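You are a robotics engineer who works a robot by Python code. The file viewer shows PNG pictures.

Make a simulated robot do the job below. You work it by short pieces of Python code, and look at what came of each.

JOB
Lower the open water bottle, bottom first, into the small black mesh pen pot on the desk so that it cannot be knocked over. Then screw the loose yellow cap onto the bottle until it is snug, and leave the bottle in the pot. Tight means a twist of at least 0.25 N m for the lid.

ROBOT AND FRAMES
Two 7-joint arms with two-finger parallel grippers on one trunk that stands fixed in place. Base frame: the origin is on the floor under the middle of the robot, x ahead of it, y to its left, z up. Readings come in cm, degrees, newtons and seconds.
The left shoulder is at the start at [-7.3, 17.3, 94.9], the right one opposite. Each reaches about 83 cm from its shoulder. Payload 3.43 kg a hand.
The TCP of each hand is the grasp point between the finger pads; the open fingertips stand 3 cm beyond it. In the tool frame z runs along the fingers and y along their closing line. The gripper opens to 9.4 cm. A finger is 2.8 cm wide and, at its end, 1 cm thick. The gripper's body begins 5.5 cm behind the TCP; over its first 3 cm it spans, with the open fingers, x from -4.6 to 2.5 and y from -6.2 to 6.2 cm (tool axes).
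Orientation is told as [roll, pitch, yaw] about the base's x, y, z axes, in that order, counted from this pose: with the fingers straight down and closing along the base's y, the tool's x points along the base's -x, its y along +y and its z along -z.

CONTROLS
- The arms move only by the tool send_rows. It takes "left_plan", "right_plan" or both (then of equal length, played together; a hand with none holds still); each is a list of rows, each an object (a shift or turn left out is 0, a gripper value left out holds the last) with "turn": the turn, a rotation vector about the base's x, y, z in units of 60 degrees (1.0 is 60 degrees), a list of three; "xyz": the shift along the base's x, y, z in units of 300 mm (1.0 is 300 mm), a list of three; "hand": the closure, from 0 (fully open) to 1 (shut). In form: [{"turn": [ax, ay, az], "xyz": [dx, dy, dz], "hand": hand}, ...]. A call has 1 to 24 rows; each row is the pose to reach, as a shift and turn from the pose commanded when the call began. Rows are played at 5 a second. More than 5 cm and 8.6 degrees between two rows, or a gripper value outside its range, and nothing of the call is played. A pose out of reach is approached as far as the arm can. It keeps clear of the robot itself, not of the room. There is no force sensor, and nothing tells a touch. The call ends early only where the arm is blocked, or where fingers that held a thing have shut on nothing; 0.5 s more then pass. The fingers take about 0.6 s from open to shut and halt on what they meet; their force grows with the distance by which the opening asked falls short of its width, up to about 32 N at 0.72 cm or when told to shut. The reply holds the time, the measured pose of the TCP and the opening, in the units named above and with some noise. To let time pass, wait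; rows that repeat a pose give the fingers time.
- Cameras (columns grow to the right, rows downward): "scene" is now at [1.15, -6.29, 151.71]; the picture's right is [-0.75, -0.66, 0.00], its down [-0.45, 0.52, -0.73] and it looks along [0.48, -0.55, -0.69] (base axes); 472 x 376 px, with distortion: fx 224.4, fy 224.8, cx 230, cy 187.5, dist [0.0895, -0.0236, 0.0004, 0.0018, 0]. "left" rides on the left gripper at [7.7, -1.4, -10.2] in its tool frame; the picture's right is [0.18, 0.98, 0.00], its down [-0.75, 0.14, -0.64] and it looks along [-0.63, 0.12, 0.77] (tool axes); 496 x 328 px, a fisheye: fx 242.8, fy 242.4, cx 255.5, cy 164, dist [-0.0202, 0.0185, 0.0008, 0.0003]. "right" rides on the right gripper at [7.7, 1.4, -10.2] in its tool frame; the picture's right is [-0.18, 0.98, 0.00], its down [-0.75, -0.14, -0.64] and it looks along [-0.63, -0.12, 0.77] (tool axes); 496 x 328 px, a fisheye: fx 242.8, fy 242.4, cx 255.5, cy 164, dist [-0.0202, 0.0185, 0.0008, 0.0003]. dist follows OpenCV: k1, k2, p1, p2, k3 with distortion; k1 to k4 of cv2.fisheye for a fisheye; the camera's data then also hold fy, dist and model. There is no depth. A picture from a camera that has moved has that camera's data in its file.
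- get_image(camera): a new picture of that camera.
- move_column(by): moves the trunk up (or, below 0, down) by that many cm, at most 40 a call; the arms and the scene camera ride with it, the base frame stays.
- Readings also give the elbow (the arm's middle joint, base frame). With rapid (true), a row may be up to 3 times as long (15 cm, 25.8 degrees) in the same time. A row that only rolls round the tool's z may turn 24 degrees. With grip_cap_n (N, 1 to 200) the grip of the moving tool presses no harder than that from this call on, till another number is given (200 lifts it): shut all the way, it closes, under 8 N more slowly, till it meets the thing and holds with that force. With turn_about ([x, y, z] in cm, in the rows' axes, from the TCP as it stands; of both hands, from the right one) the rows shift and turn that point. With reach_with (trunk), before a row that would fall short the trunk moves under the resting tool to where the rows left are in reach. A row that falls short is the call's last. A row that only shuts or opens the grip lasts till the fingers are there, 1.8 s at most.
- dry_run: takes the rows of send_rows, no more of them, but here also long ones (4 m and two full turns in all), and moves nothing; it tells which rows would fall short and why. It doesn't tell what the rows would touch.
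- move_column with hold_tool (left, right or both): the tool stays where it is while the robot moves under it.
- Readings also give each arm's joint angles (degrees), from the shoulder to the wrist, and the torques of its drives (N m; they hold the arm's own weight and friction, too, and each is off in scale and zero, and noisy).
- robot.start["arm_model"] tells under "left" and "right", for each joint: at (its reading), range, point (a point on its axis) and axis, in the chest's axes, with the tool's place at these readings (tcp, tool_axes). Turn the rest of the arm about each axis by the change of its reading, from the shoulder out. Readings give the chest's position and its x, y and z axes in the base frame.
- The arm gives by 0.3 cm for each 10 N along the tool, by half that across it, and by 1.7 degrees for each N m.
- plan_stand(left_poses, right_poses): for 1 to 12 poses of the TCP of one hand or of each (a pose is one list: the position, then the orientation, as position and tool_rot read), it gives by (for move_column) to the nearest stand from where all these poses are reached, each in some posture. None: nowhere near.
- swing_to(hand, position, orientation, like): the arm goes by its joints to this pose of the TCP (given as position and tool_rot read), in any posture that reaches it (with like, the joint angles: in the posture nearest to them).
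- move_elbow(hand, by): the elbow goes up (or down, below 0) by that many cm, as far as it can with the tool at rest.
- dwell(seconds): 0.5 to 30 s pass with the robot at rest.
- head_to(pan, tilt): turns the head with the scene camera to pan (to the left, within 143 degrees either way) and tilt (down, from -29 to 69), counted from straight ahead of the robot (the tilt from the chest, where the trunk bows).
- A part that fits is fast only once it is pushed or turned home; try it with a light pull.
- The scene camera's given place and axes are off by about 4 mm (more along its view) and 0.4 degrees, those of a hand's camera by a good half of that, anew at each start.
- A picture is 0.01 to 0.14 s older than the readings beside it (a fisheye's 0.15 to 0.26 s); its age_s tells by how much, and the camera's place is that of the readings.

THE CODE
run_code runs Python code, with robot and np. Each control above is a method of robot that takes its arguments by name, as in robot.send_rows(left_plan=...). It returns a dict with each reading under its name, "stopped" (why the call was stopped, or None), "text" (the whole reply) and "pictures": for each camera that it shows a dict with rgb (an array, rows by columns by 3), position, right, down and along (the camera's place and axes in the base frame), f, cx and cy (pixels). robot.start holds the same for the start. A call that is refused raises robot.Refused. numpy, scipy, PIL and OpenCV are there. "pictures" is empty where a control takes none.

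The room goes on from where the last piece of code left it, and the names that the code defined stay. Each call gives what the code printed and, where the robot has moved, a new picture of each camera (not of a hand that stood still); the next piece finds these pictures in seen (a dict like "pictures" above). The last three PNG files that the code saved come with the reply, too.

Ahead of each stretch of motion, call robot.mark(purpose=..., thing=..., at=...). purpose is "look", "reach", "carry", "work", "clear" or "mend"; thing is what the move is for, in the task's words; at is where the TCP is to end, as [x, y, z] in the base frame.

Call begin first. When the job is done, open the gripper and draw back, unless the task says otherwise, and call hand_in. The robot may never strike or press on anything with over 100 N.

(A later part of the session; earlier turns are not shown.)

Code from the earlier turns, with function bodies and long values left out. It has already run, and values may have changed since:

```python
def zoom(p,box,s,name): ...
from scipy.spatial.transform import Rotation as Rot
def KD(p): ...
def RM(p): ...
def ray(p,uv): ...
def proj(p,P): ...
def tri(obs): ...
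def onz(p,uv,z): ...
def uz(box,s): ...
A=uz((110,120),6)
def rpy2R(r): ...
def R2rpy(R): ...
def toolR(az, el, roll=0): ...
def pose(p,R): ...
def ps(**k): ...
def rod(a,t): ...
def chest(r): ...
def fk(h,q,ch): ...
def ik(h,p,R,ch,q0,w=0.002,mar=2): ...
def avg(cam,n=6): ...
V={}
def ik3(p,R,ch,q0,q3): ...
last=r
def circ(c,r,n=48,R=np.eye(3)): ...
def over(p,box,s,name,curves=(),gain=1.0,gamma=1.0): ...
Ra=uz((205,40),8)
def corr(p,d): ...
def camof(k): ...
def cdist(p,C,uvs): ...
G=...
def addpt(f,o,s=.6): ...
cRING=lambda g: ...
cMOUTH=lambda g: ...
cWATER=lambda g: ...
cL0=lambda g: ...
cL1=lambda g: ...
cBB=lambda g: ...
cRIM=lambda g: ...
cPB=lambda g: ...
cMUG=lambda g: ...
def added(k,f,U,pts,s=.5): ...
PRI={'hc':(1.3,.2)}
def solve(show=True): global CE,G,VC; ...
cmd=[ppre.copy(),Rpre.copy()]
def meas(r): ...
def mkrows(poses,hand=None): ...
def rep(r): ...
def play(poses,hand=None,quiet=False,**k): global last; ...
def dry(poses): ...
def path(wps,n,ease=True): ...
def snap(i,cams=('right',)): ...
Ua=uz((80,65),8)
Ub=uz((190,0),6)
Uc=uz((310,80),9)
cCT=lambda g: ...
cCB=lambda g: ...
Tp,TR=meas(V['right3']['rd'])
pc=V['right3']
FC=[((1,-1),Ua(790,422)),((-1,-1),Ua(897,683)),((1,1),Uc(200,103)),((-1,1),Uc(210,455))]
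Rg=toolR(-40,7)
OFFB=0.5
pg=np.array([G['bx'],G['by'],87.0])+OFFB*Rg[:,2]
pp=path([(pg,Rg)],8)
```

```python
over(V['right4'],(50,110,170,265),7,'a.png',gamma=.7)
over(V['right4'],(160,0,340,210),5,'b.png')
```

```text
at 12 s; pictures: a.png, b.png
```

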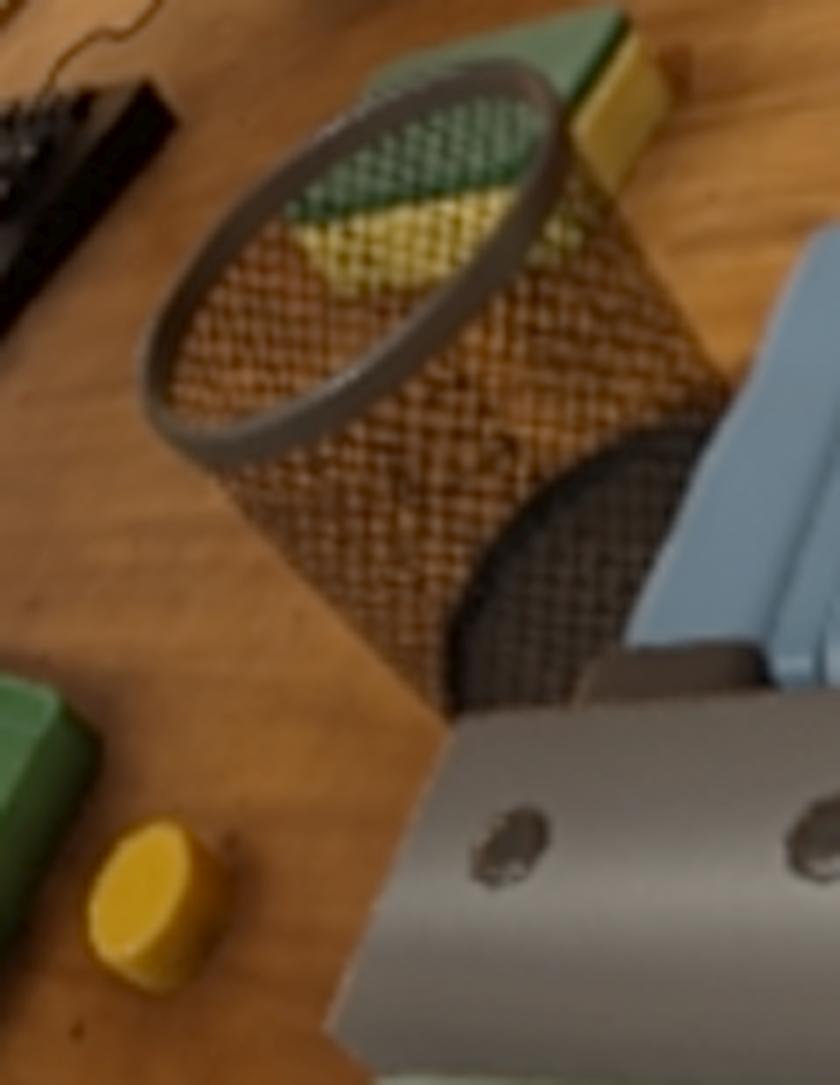

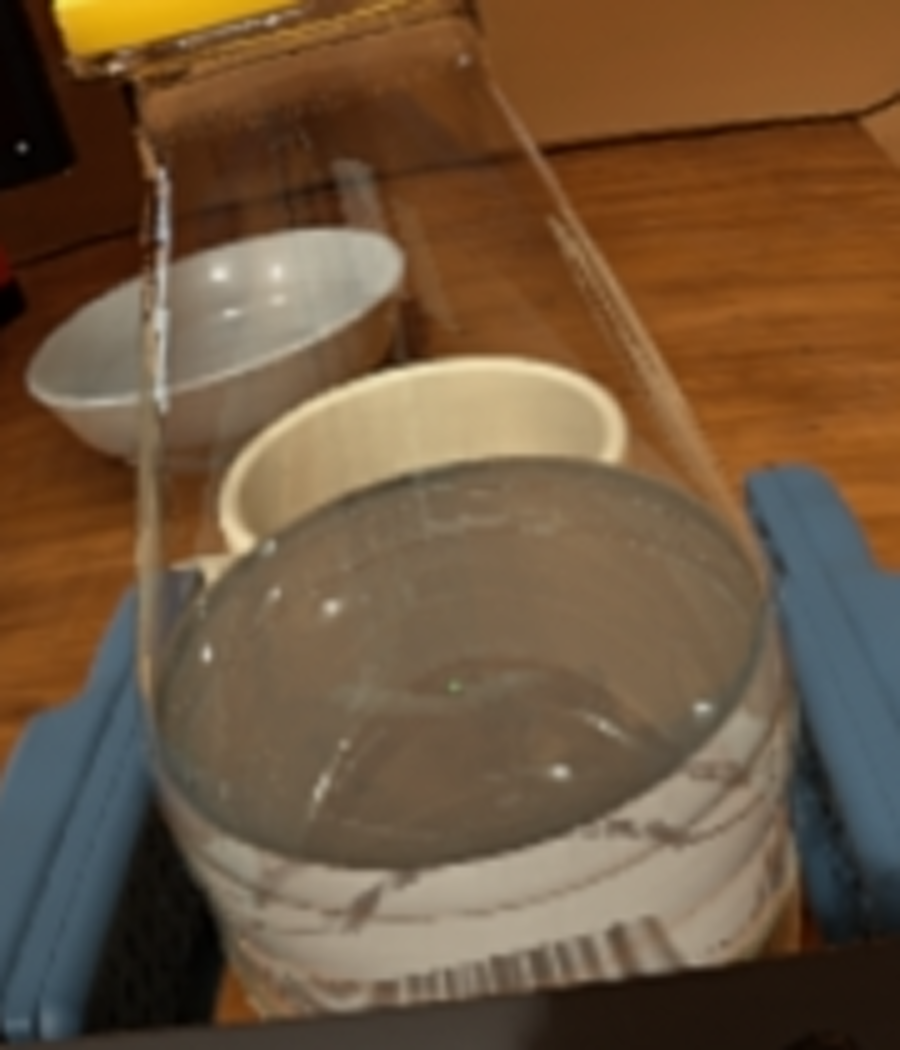

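```python
Ua=uz((50,110),7);Ub=uz((160,0),5)
added('right4',cRIM,Ua,[(153,380),(185,295),(255,210),(340,138),(430,88),(505,72),(550,110),(540,190),(470,290),(380,375),(290,425),(215,447),(168,425)])
added('right4',cPB,Ua,[(443,680),(455,600),(510,510),(590,452),(680,417)])
added('right4',cCT,Ua,[(88,915),(105,865),(135,828),(168,820),(190,855),(178,905),(145,950),(112,965),(92,945)])
added('right4',cCB,Ua,[(160,993),(195,968),(222,920),(228,885)],.8)
added('right4',cMUG,Ub,[(228,515),(265,445),(350,393),(470,364),(570,380),(617,430)])
G.update(b2x=G['bx'],b2y=G['by'])
cW2=lambda g:circ([g['b2x'],g['b2y'],g['zw']],g['rw'],96)
added('right4',cW2,Ub,[(157,720),(190,615),(280,530),(400,475),(530,456),(650,475),(735,540),(765,610),(735,705),(640,790),(500,850),(360,870),(240,845),(175,785)],.8)
G.update(s1x=62,s1y=-36)
addpt(lambda g:[g['s1x'],g['s1y'],g['zd']],[('right4',Ua(77,1030)),('right3',uz((80,65),8)(68,1092))],.4)
PRI['rb']=(3.29,.04)
solve()
Tp,TR=meas(last);print(TR.T@(np.array([G['b2x'],G['b2y'],87])-Tp))
```

```text
cost 73.09923030522033 356
bx=46.73±0.15, by=-59.40±0.11, zring=94.97±0.14, rring=1.48±0.03, zmouth=96.20±0.14, rmouth=1.18±0.03, zw=88.95±0.14, rw=2.88±0.03, zl0=81.45±0.19, zl1=86.29±0.16, rb=3.29±0.03, zd=75.20±0.20, rbb=3.28±0.10, px=63.76±0.22, py=-51.33±0.10, zrim=84.33±0.16, rrim=3.91±0.03, rpb=4.26±0.05, cx=64.94±0.23, cy=-39.50±0.12, hc=1.11±0.06, mx=57.00±0.26, my=-66.06±0.19, mz=84.08±0.21, rm=3.89±0.05, kx=27.46±0.22, ky=-63.74±0.28, nx=64.75±0.30, ny=-58.34±0.18, rc=1.60±0.03, fy=4.87±0.07, fz=3.00±0.05, fx=1.40±0.02, s1x=64.22±0.24, s1y=-36.26±0.14, s2x=45.35±0.17, s2y=-65.96±0.15, b2x=46.73±0.16, b2y=-59.53±0.11
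{'scene': array([ 0.005,  0.164,  0.046, -0.234,  0.007, -0.042]), 'left': array([ 0.116,  0.12 ,  0.075, -0.197,  0.165, -0.125]), 'right': array([-0.071,  0.06 ,  0.035, -0.24 ,  0.062, -0.059])}
[ 0.009  0.099 -0.351]
at 12 s; pictures: none, as the robot has not moved
```

```python
Rp=toolR(-30,7);bo=np.array([0,0.03,-0.38])
pin=np.array([G['px'],G['py'],87.0])-Rp@bo
robot.mark(purpose='carry',thing='water bottle',at=[float(v) for v in pin+[0,0,.3]])
p0=cmd[0].copy()
pp=path([(p0+[0,0,5],Rg),(p0+(pin-p0)*.12+[0,0,10],toolR(-39,7)),(p0+(pin-p0)*.5+[0,0,12],toolR(-35,7)),(p0+(pin-p0)*.93+[0,0,11.7],toolR(-30.6,7)),(pin+[0,0,10.6],Rp)],18)
print(dry(pp))
play(pp)
snap(5,('right','scene','left'))
def bottle_curves(p,R=None):
    b=np.array(p);z0=b[2]-87
    return [circ([b[0],b[1],z0+z],r) for z,r in ((G['zring'],G['rring']),(G['zw'],G['rw']),(G['zl0'],3.29),(G['zd']+.6,3.2))]
Tp,TR=meas(last);cs=bottle_curves(Tp+TR@bo)+[cRIM(G)]
over(corr(V['scene5'],CE['scene']),(160,155,230,225),14,'a.png',cs,gamma=.8)
over(corr(V['left5'],CE['left']),(35,95,125,185),11,'b.png',cs,gamma=.8)
over(corr(V['right5'],CE['right']),(160,0,340,210),5,'c.png',cs)
```

```text
every row is in reach
t 16.9 stop None pos [ 64.02 -51.54  97.59] err [-0.08 -0.04  0.04] rot err [-0.  -0.2  0.1] open 6.49 
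  q [51.9, 61.0, 54.7, 69.7, 4.4, -39.3, 114.9] tau [-5.05, -21.65, 8.61, -3.48, -1.24, -0.77, 0.09] chest [-5.67, 0.07, 105.71]
at 17 s; pictures: scene, right, a.png, b.png, c.png
```

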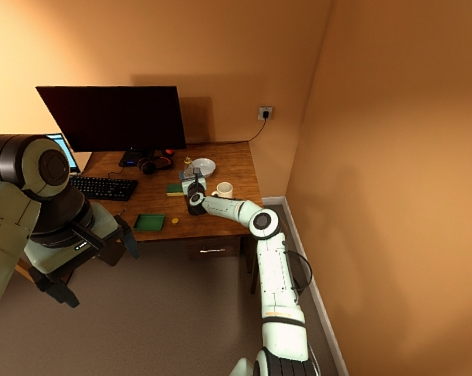

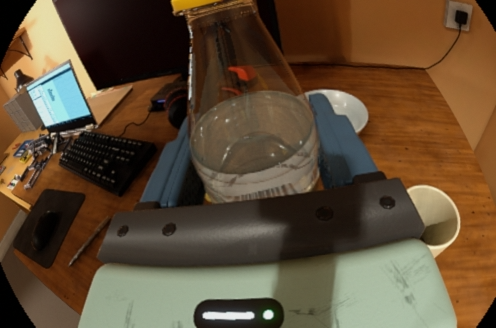

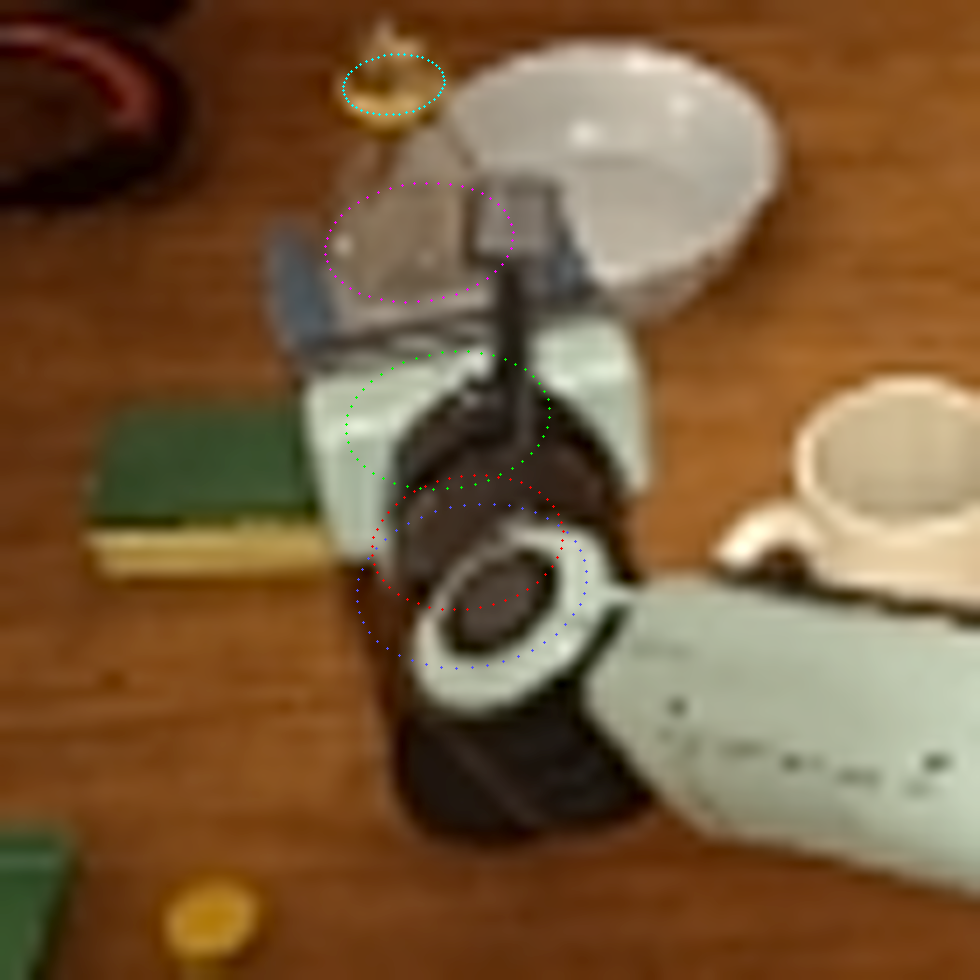

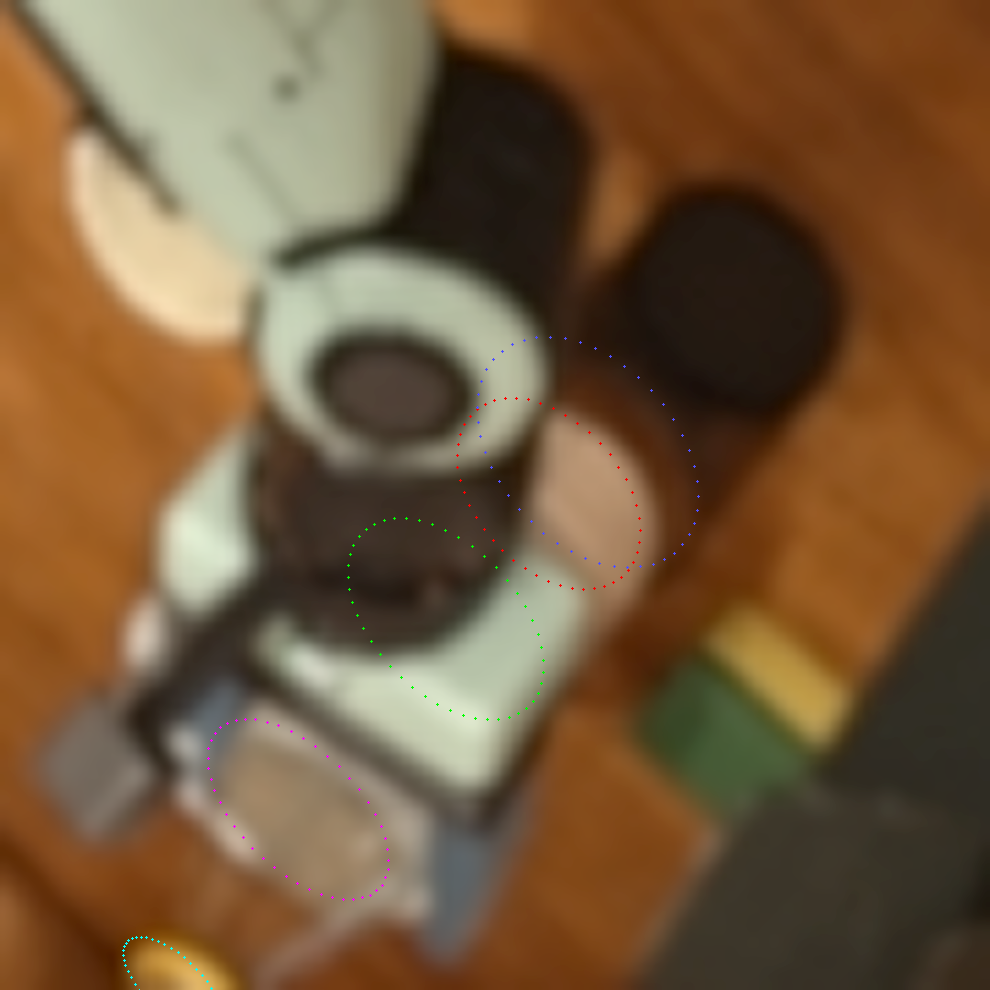

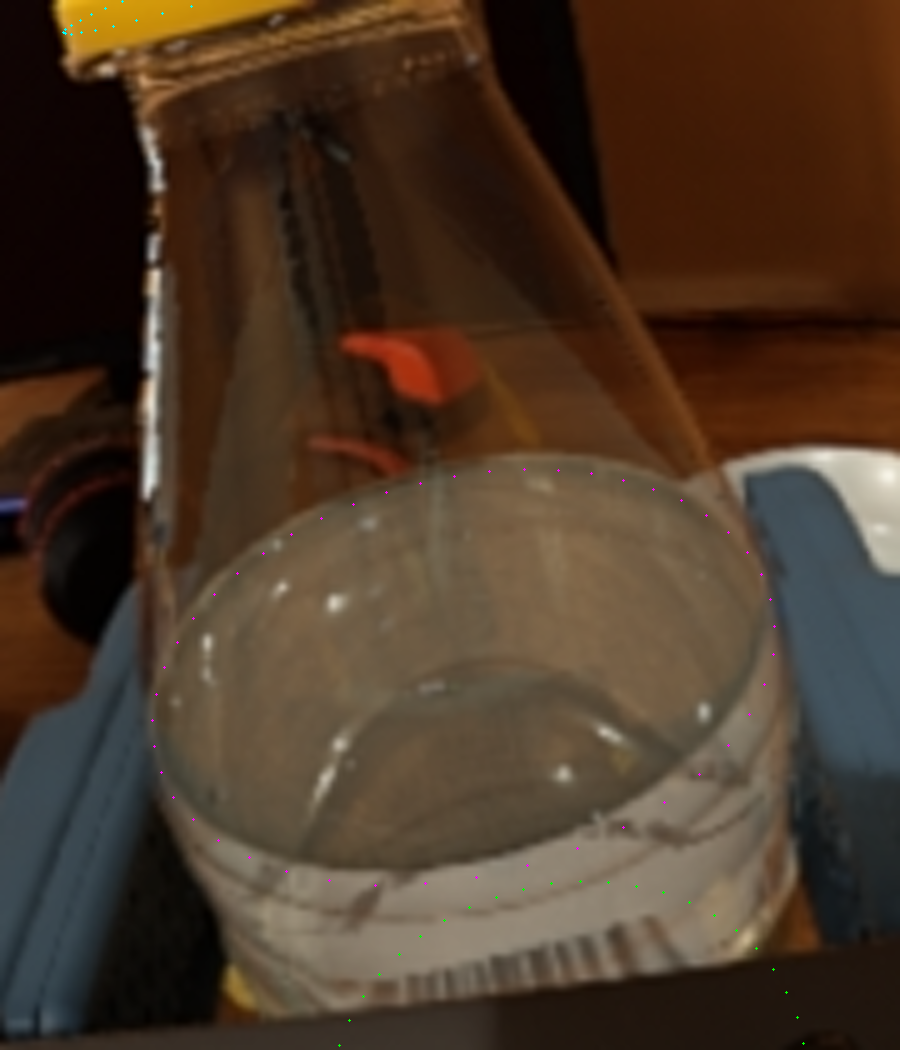

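```python
over(corr(V['left5'],CE['left']),(70,100,125,160),18,'b.png',cs+[cPB(G)],gamma=.55)
over(VC['left1'],(70,100,125,160),18,'a.png',[cRIM(G),cPB(G)],gamma=.55)
print(V['left5']['position'],V['left1']['position'],V['left5']['along'],V['left1']['along'])
```

```text
[ 21.6   -7.28 136.85] [ 21.12  -7.35 136.84] [ 0.631  0.119 -0.767] [ 0.633  0.118 -0.765]
at 17 s; pictures: b.png, a.png
```

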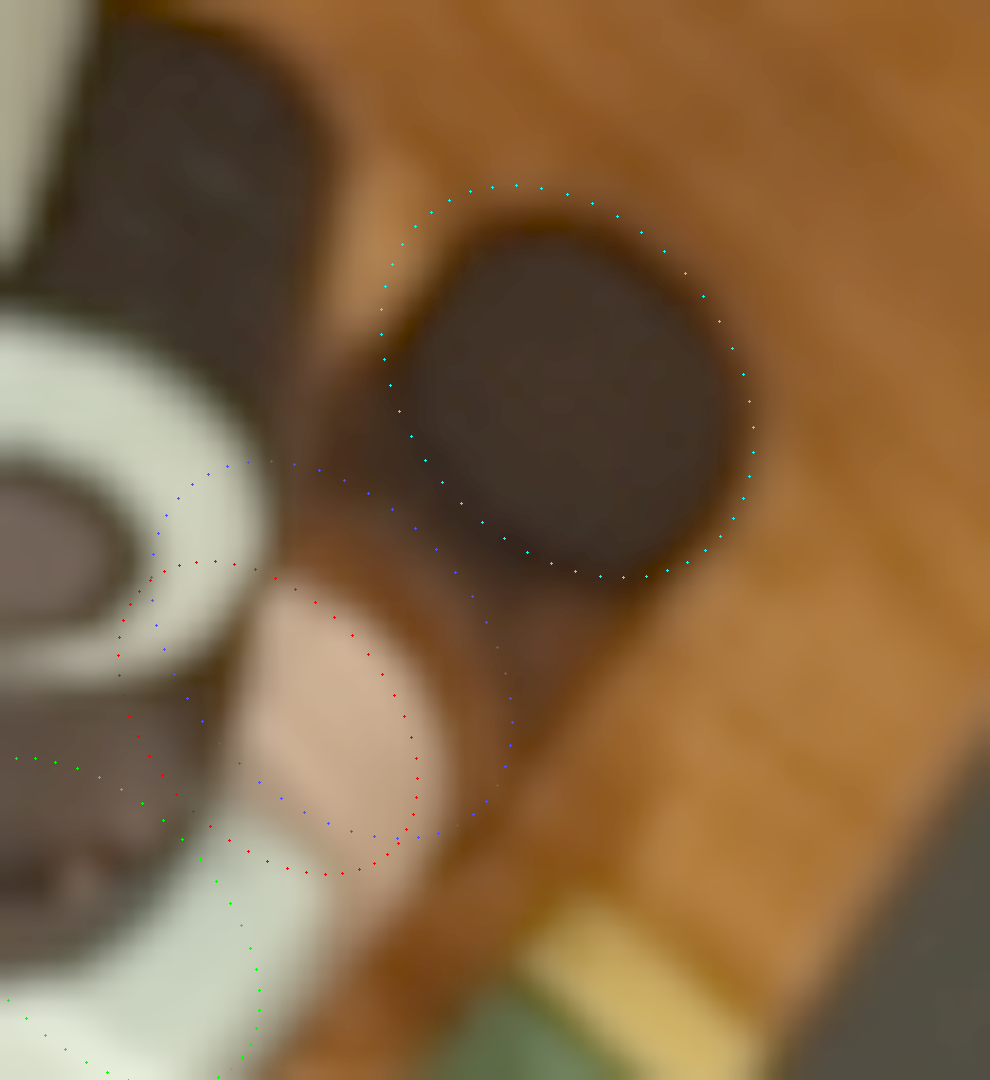

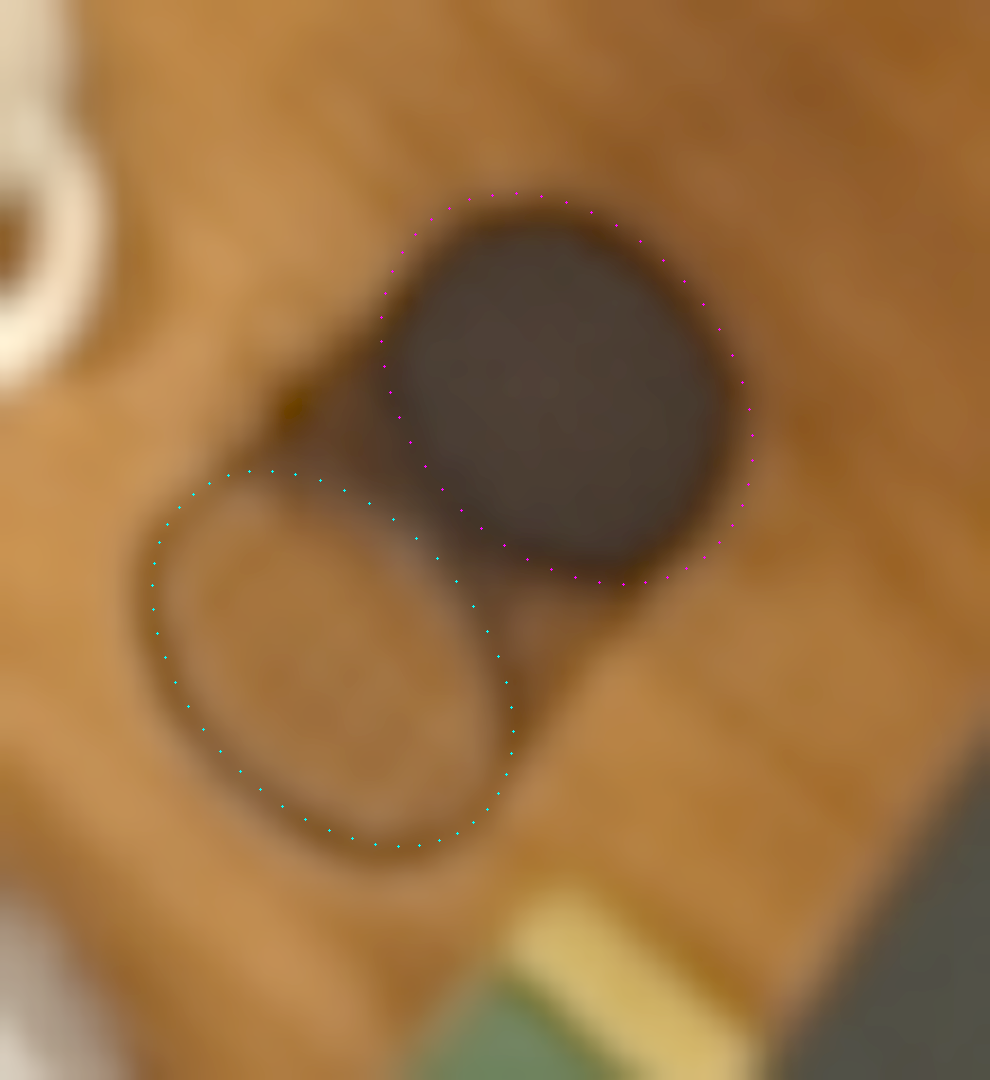

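```python
play(path([(pin+[0,0,8.0],Rp)],6))
snap(6,('right','left'))
Tp,TR=meas(last);cs=bottle_curves(Tp+TR@bo)+[cRIM(G)]
over(corr(V['left6'],CE['left']),(70,100,125,160),14,'b.png',cs+[cPB(G)],gamma=.55)
over(corr(V['right6'],CE['right']),(160,0,340,210),5,'c.png',cs)
```

```text
t 18.4 stop None pos [ 64.18 -51.56  94.99] err [ 0.08 -0.06  0.04] rot err [-0.1 -0.3  0.2] open 6.49 
  q [52.2, 64.3, 54.6, 68.6, 0.3, -39.8, 116.9] tau [-5.48, -20.87, 8.26, -3.65, -1.39, -0.95, 0.1] chest [-5.67, 0.07, 105.71]
at 18 s; pictures: scene, right, b.png, c.png
```

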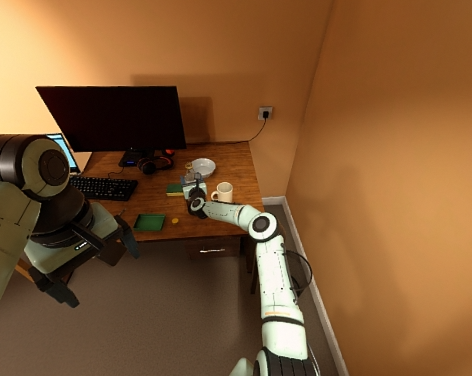

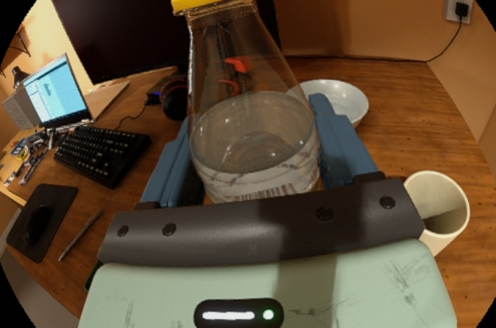

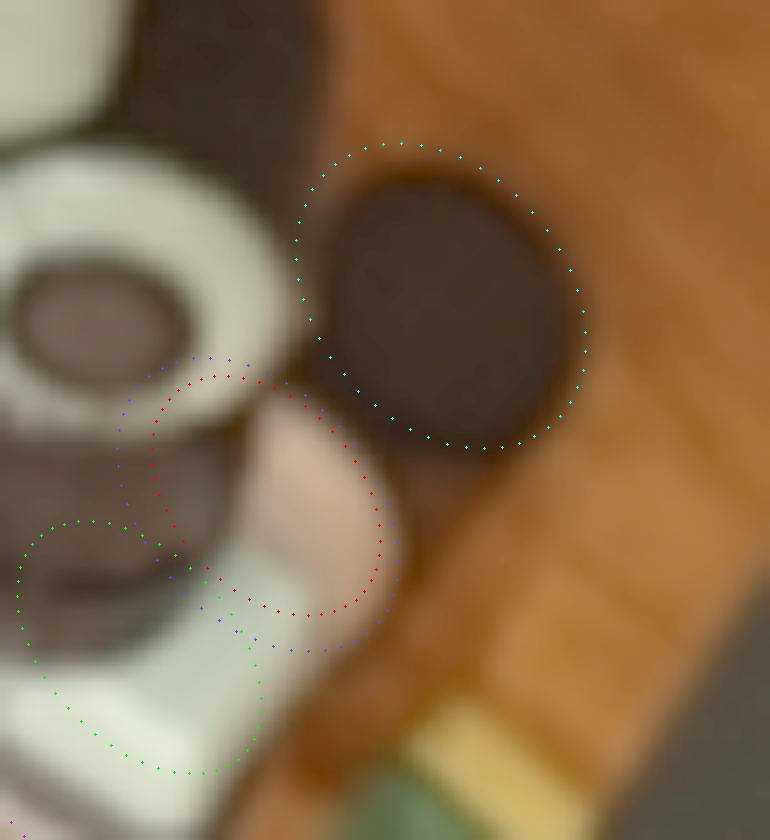

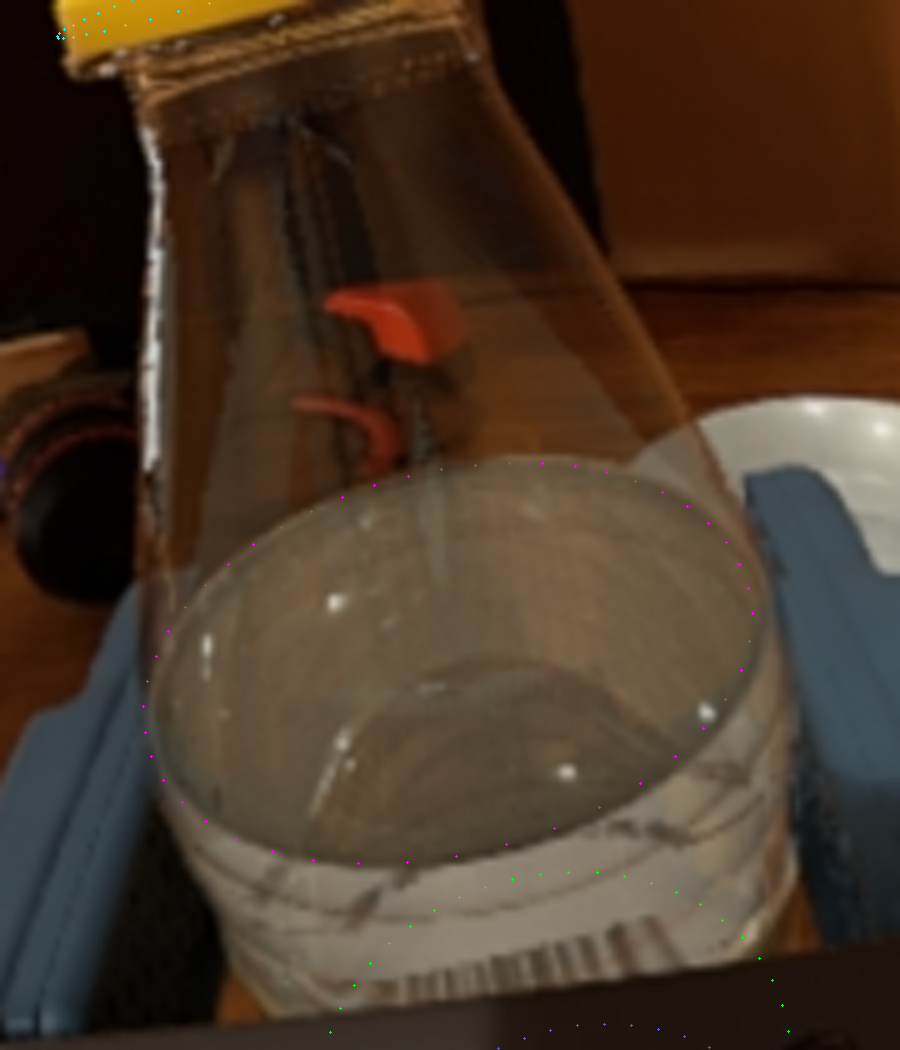

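```python
play(path([(pin+[0,0,0.3],Rp)],11))
snap(7,('right','left'))
over(corr(V['right7'],CE['right']),(160,0,340,210),5,'c.png')
```

```text
t 21.1 stop None pos [ 64.16 -51.61  87.33] err [ 0.06 -0.11  0.08] rot err [-0.1 -0.2  0.2] open 6.49 
  q [51.4, 74.6, 54.0, 61.5, -11.1, -39.7, 122.5] tau [-5.43, -20.72, 7.64, -2.21, -1.12, -1.05, 0.11] chest [-5.67, 0.07, 105.72]
at 21 s; pictures: scene, right, c.png
```

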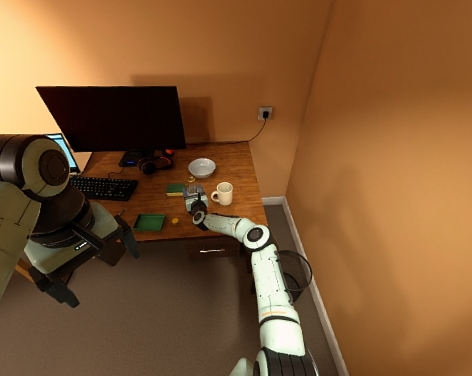

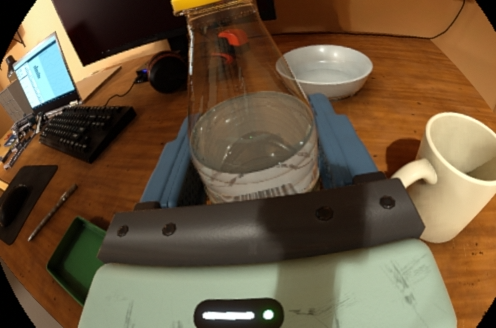

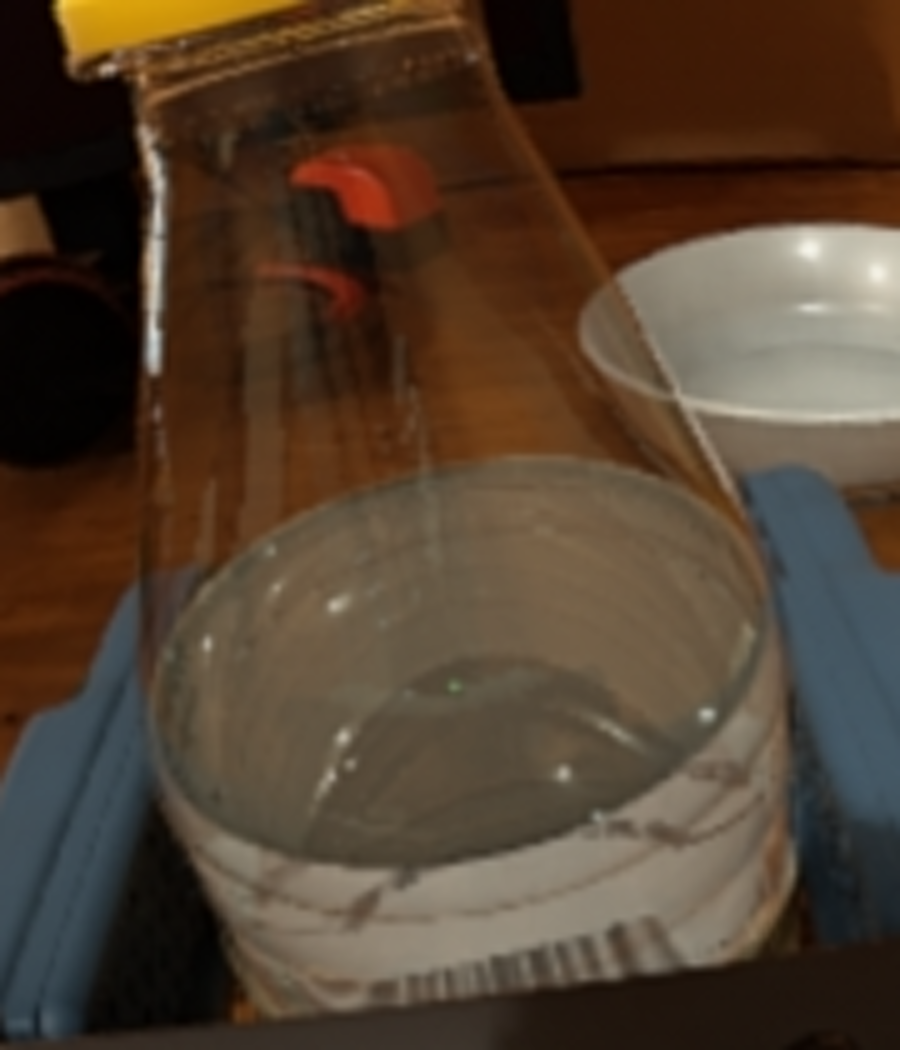

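```python
def jac(r,pt=None):
    q=np.array(r['right_joint angles']);ch=chest(r);P,Q,_=fk('right',q,ch);J=np.zeros((6,7));o=np.zeros(3) if pt is None else np.array(pt)
    for i in range(7):
        d=q.copy();d[i]+=.01;P2,Q2,_=fk('right',d,ch);J[:3,i]=(P2+Q2@o-P-Q@o)/100/np.radians(.01);J[3:,i]=Rot.from_matrix(Q2@np.linalg.inv(Q)).as_rotvec()/np.radians(.01)
    return J
t0=np.array(last['right_joint torques'])
play([(pin+[0,0,0.15],Rp)])
print(np.array(last['right_joint torques'])-t0, -jac(last)[2])
```

```text
t 21.8 stop None pos [ 64.1  -51.69  87.28] err [-0.   -0.19  0.18] rot err [-0.   0.   0.1] open 6.49 
  q [51.4, 74.5, 54.0, 61.8, -10.8, -39.8, 122.3] tau [-4.61, -18.2, 6.0, -1.2, -0.5, -0.41, 0.13] chest [-5.68, 0.08, 105.72]
[ 0.82  2.52 -1.64  1.01  0.62  0.64  0.02] [ 0.203  0.663 -0.329  0.147  0.11   0.109 -0.   ]
at 22 s; pictures: scene
```

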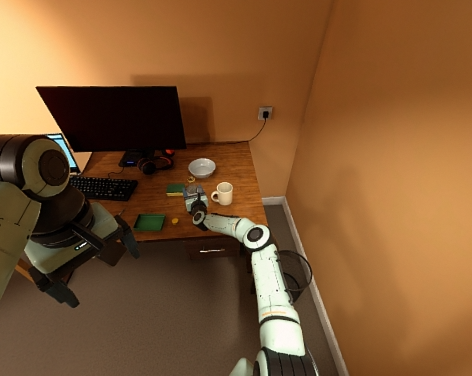

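```python
for a in [(303,478),(272,572),(98,567),(132,476)]: print('tray',onz(VC['scene0'],A(*a),77.3))
fw=np.array([np.cos(np.radians(-30)),np.sin(np.radians(-30)),0])
p0=cmd[0].copy();pb=p0-10.5*fw+[0,0,1.5]
robot.mark(purpose='clear',thing='water bottle',at=[float(v) for v in pb])
pp=[(p0,Rp)]+path([(p0-5*fw+[0,0,.7],toolR(-30,8)),(pb,toolR(-30,11))],8)
play(pp,hand=0)
snap(8,('right','left','scene'))
G.update(qx=G['px'],qy=G['py'],dzp=0.3)
cs=bottle_curves([G['qx'],G['qy'],87.3])+[cRIM(G),cPB(G),cCT(G)]
over(corr(V['right8'],CE['right']),(0,0,496,328),3,'a.png',cs,gamma=.8)
over(corr(V['right8'],CE['right']),(190,0,330,205),6,'b.png',gamma=.8)
```

```text
tray [ 70.819 -38.212  77.3  ]
tray [ 64.963 -31.357  77.3  ]
tray [ 74.426 -23.828  77.3  ]
tray [ 80.492 -30.097  77.3  ]
t 24.9 stop None pos [ 54.93 -46.28  88.61] err [-0.08 -0.03  0.01] rot err [-0.1  0.2  0. ] open 9.39 
  q [63.9, 63.2, 55.7, 97.4, -2.9, -57.4, 118.9] tau [-4.0, -15.38, 7.64, -1.62, -1.1, -0.52, 0.07] chest [-5.69, 0.09, 105.71]
at 25 s; pictures: scene, right, a.png, b.png
```

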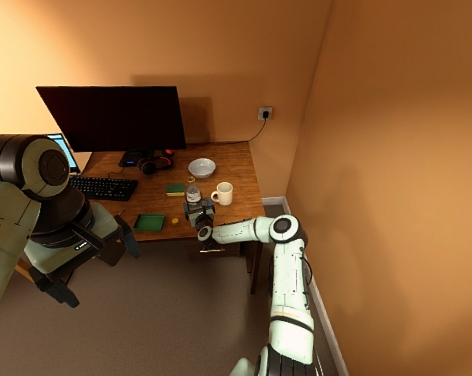

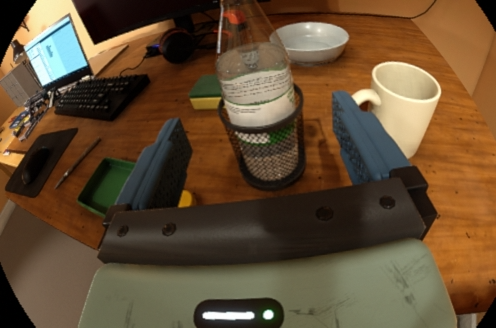

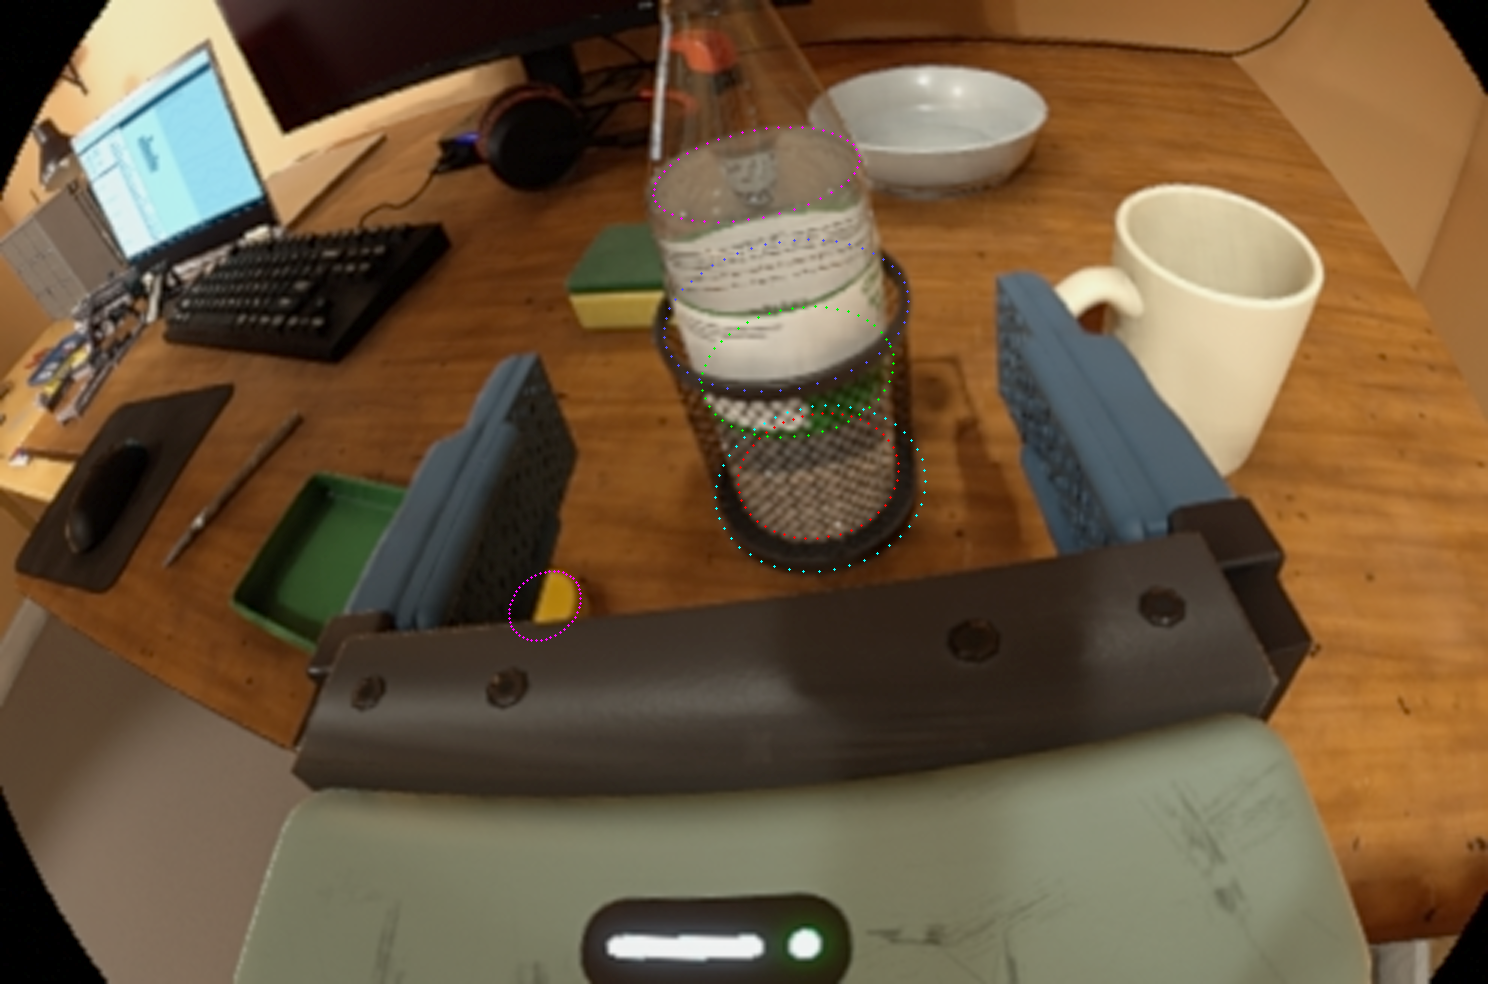

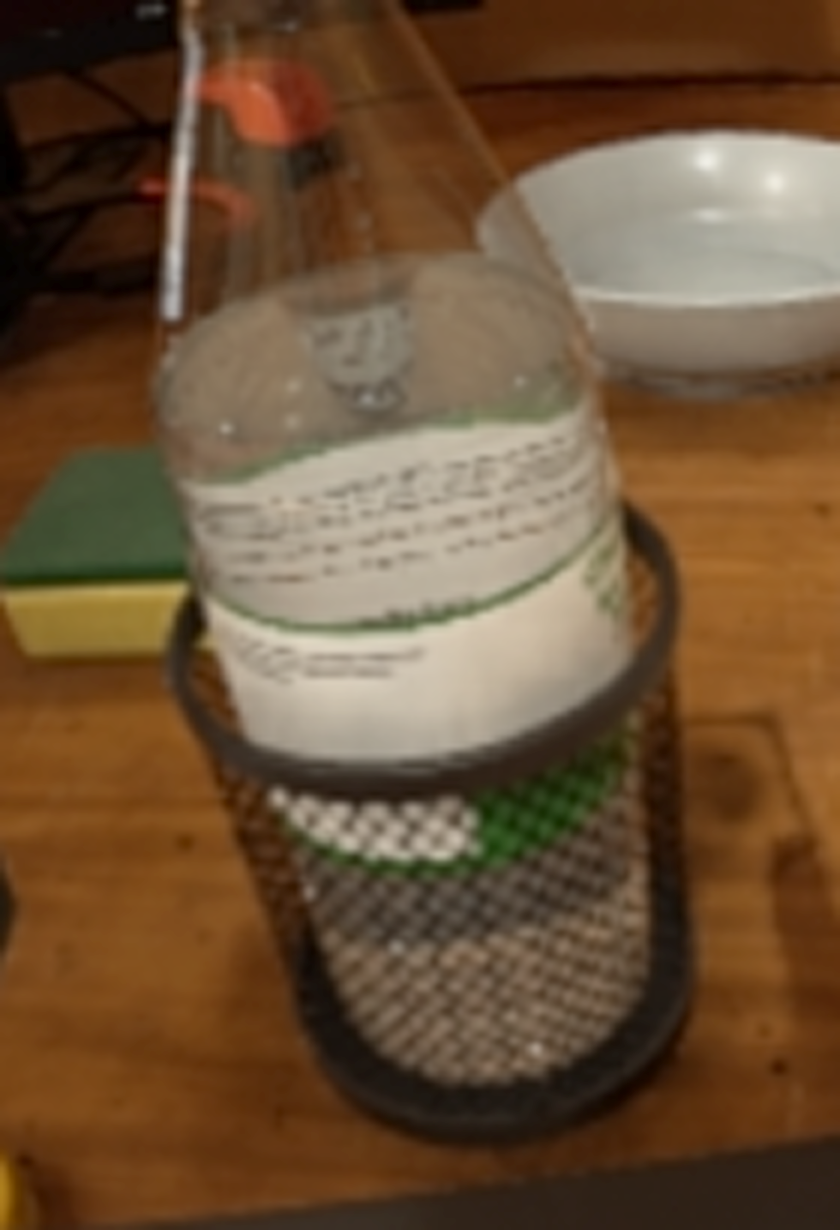

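```python
Ub=uz((190,0),6)
added('right8',cRIM,Ub,[(178,665),(205,730),(280,775),(390,787),(500,768),(600,712),(660,640),(668,570),(640,522),(186,615)])
added('right8',cPB,Ub,[(297,1020),(335,1090),(410,1132),(500,1143),(590,1115),(660,1058),(693,980)])
cQ=lambda z,r:(lambda g:circ([g['qx'],g['qy'],g[z]+g['dzp']],g[r]))
added('right8',cQ('zl1','rb'),Ub,[(210,598),(280,625),(360,629),(460,612),(550,575),(610,525)])
added('right8',cQ('zw','rw'),Ub,[(160,400),(195,333),(290,280),(420,255),(520,272),(575,315)])
addpt(lambda g:[g['nx'],g['ny'],g['zd']],[('right8',Ub(735,797))],1.2)
PRI['dzp']=(.3,.05)
solve()
EL=30;AZC=-25;Rc=toolR(AZC,EL)
def hdir(az): return np.array([np.cos(np.radians(az)),np.sin(np.radians(az)),0])
def capgrasp(h=0.2,back=0.3): return np.array([G['cx'],G['cy'],G['zd']+h])+back*hdir(AZC)-Rc@[-1.4,0,3]
pc=capgrasp();print(pc)
robot.mark(purpose='reach',thing='yellow cap',at=[float(v) for v in pc])
pp=path([(pc+[0,0,2.5]-1.5*hdir(AZC),Rc)],10)
hs=list(np.minimum(np.linspace(.09,.9,10),.45))
print([round(min(np.linalg.norm((p+R@[x,y,z])[:2]-[G['px'],G['py']]) for x,y,z in [(1.4,5.9,3),(1.4,3,3),(1.4,6.7,.5),(1.4,-5,3)]),1) for p,R in pp],dry(pp))
```

```text
cost 91.1089503027901 397
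bx=46.71±0.15, by=-59.37±0.10, zring=95.00±0.14, rring=1.48±0.03, zmouth=96.23±0.14, rmouth=1.18±0.03, zw=88.97±0.14, rw=2.88±0.02, zl0=81.50±0.18, zl1=86.35±0.16, rb=3.31±0.03, zd=75.26±0.19, rbb=3.29±0.10, px=63.75±0.20, py=-51.27±0.10, zrim=84.37±0.16, rrim=3.94±0.02, rpb=4.19±0.04, cx=64.87±0.22, cy=-39.44±0.11, hc=1.11±0.06, mx=57.00±0.26, my=-66.02±0.18, mz=84.10±0.21, rm=3.89±0.05, kx=27.45±0.21, ky=-63.71±0.28, nx=64.53±0.26, ny=-58.24±0.17, rc=1.60±0.03, fy=4.88±0.07, fz=3.00±0.05, fx=1.40±0.02, s1x=64.15±0.22, s1y=-36.20±0.12, s2x=45.32±0.16, s2y=-65.89±0.14, b2x=46.70±0.16, b2y=-59.52±0.11, qx=63.69±0.21, qy=-51.29±0.11, dzp=0.30±0.04
{'scene': array([ 0.008,  0.164,  0.012, -0.239, -0.002, -0.052]), 'left': array([ 0.128,  0.118,  0.053, -0.201,  0.175, -0.131]), 'right': array([-0.022,  0.056, -0.   , -0.27 , -0.019, -0.086])}
[ 63.427 -38.76   78.169]
[np.float64(7.3), np.float64(7.0), np.float64(6.5), np.float64(6.1), np.float64(5.5), np.float64(5.2), np.float64(5.6), np.float64(6.0), np.float64(6.4), np.float64(6.5)] every row is in reach
at 25 s; pictures: scene
```

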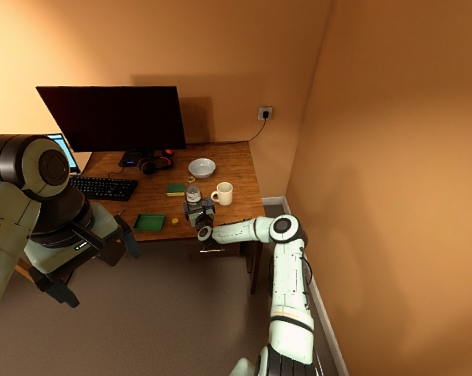

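```python
pe=pc+[0,0,2.5]-1.5*hdir(AZC)
pp=path([((cmd[0]+pe)/2+[-1.2,1.5,.3],toolR(-27,21)),(pe,Rc)],10)
play(pp,hand=hs,grip_cap_n=200)
snap(9,('right','left','scene'))
over(corr(V['right9'],CE['right']),(180,70,340,200),8,'a.png',gamma=.8)
over(corr(V['right9'],CE['right']),(0,0,496,328),3,'b.png',[cRIM(G),cPB(G),cCT(G),cCB(G)],gamma=.8)
```

```text
t 27.3 stop None pos [ 62.05 -38.18  80.58] err [-0.02 -0.05 -0.09] rot err [-0.1 -0.   0. ] open 5.2 
  q [45.9, 70.1, 49.8, 78.5, 23.7, -45.0, 101.9] tau [-5.13, -16.92, 7.12, -1.58, -0.92, -0.3, 0.12] chest [-5.7, 0.09, 105.71]
at 27 s; pictures: scene, right, a.png, b.png
```

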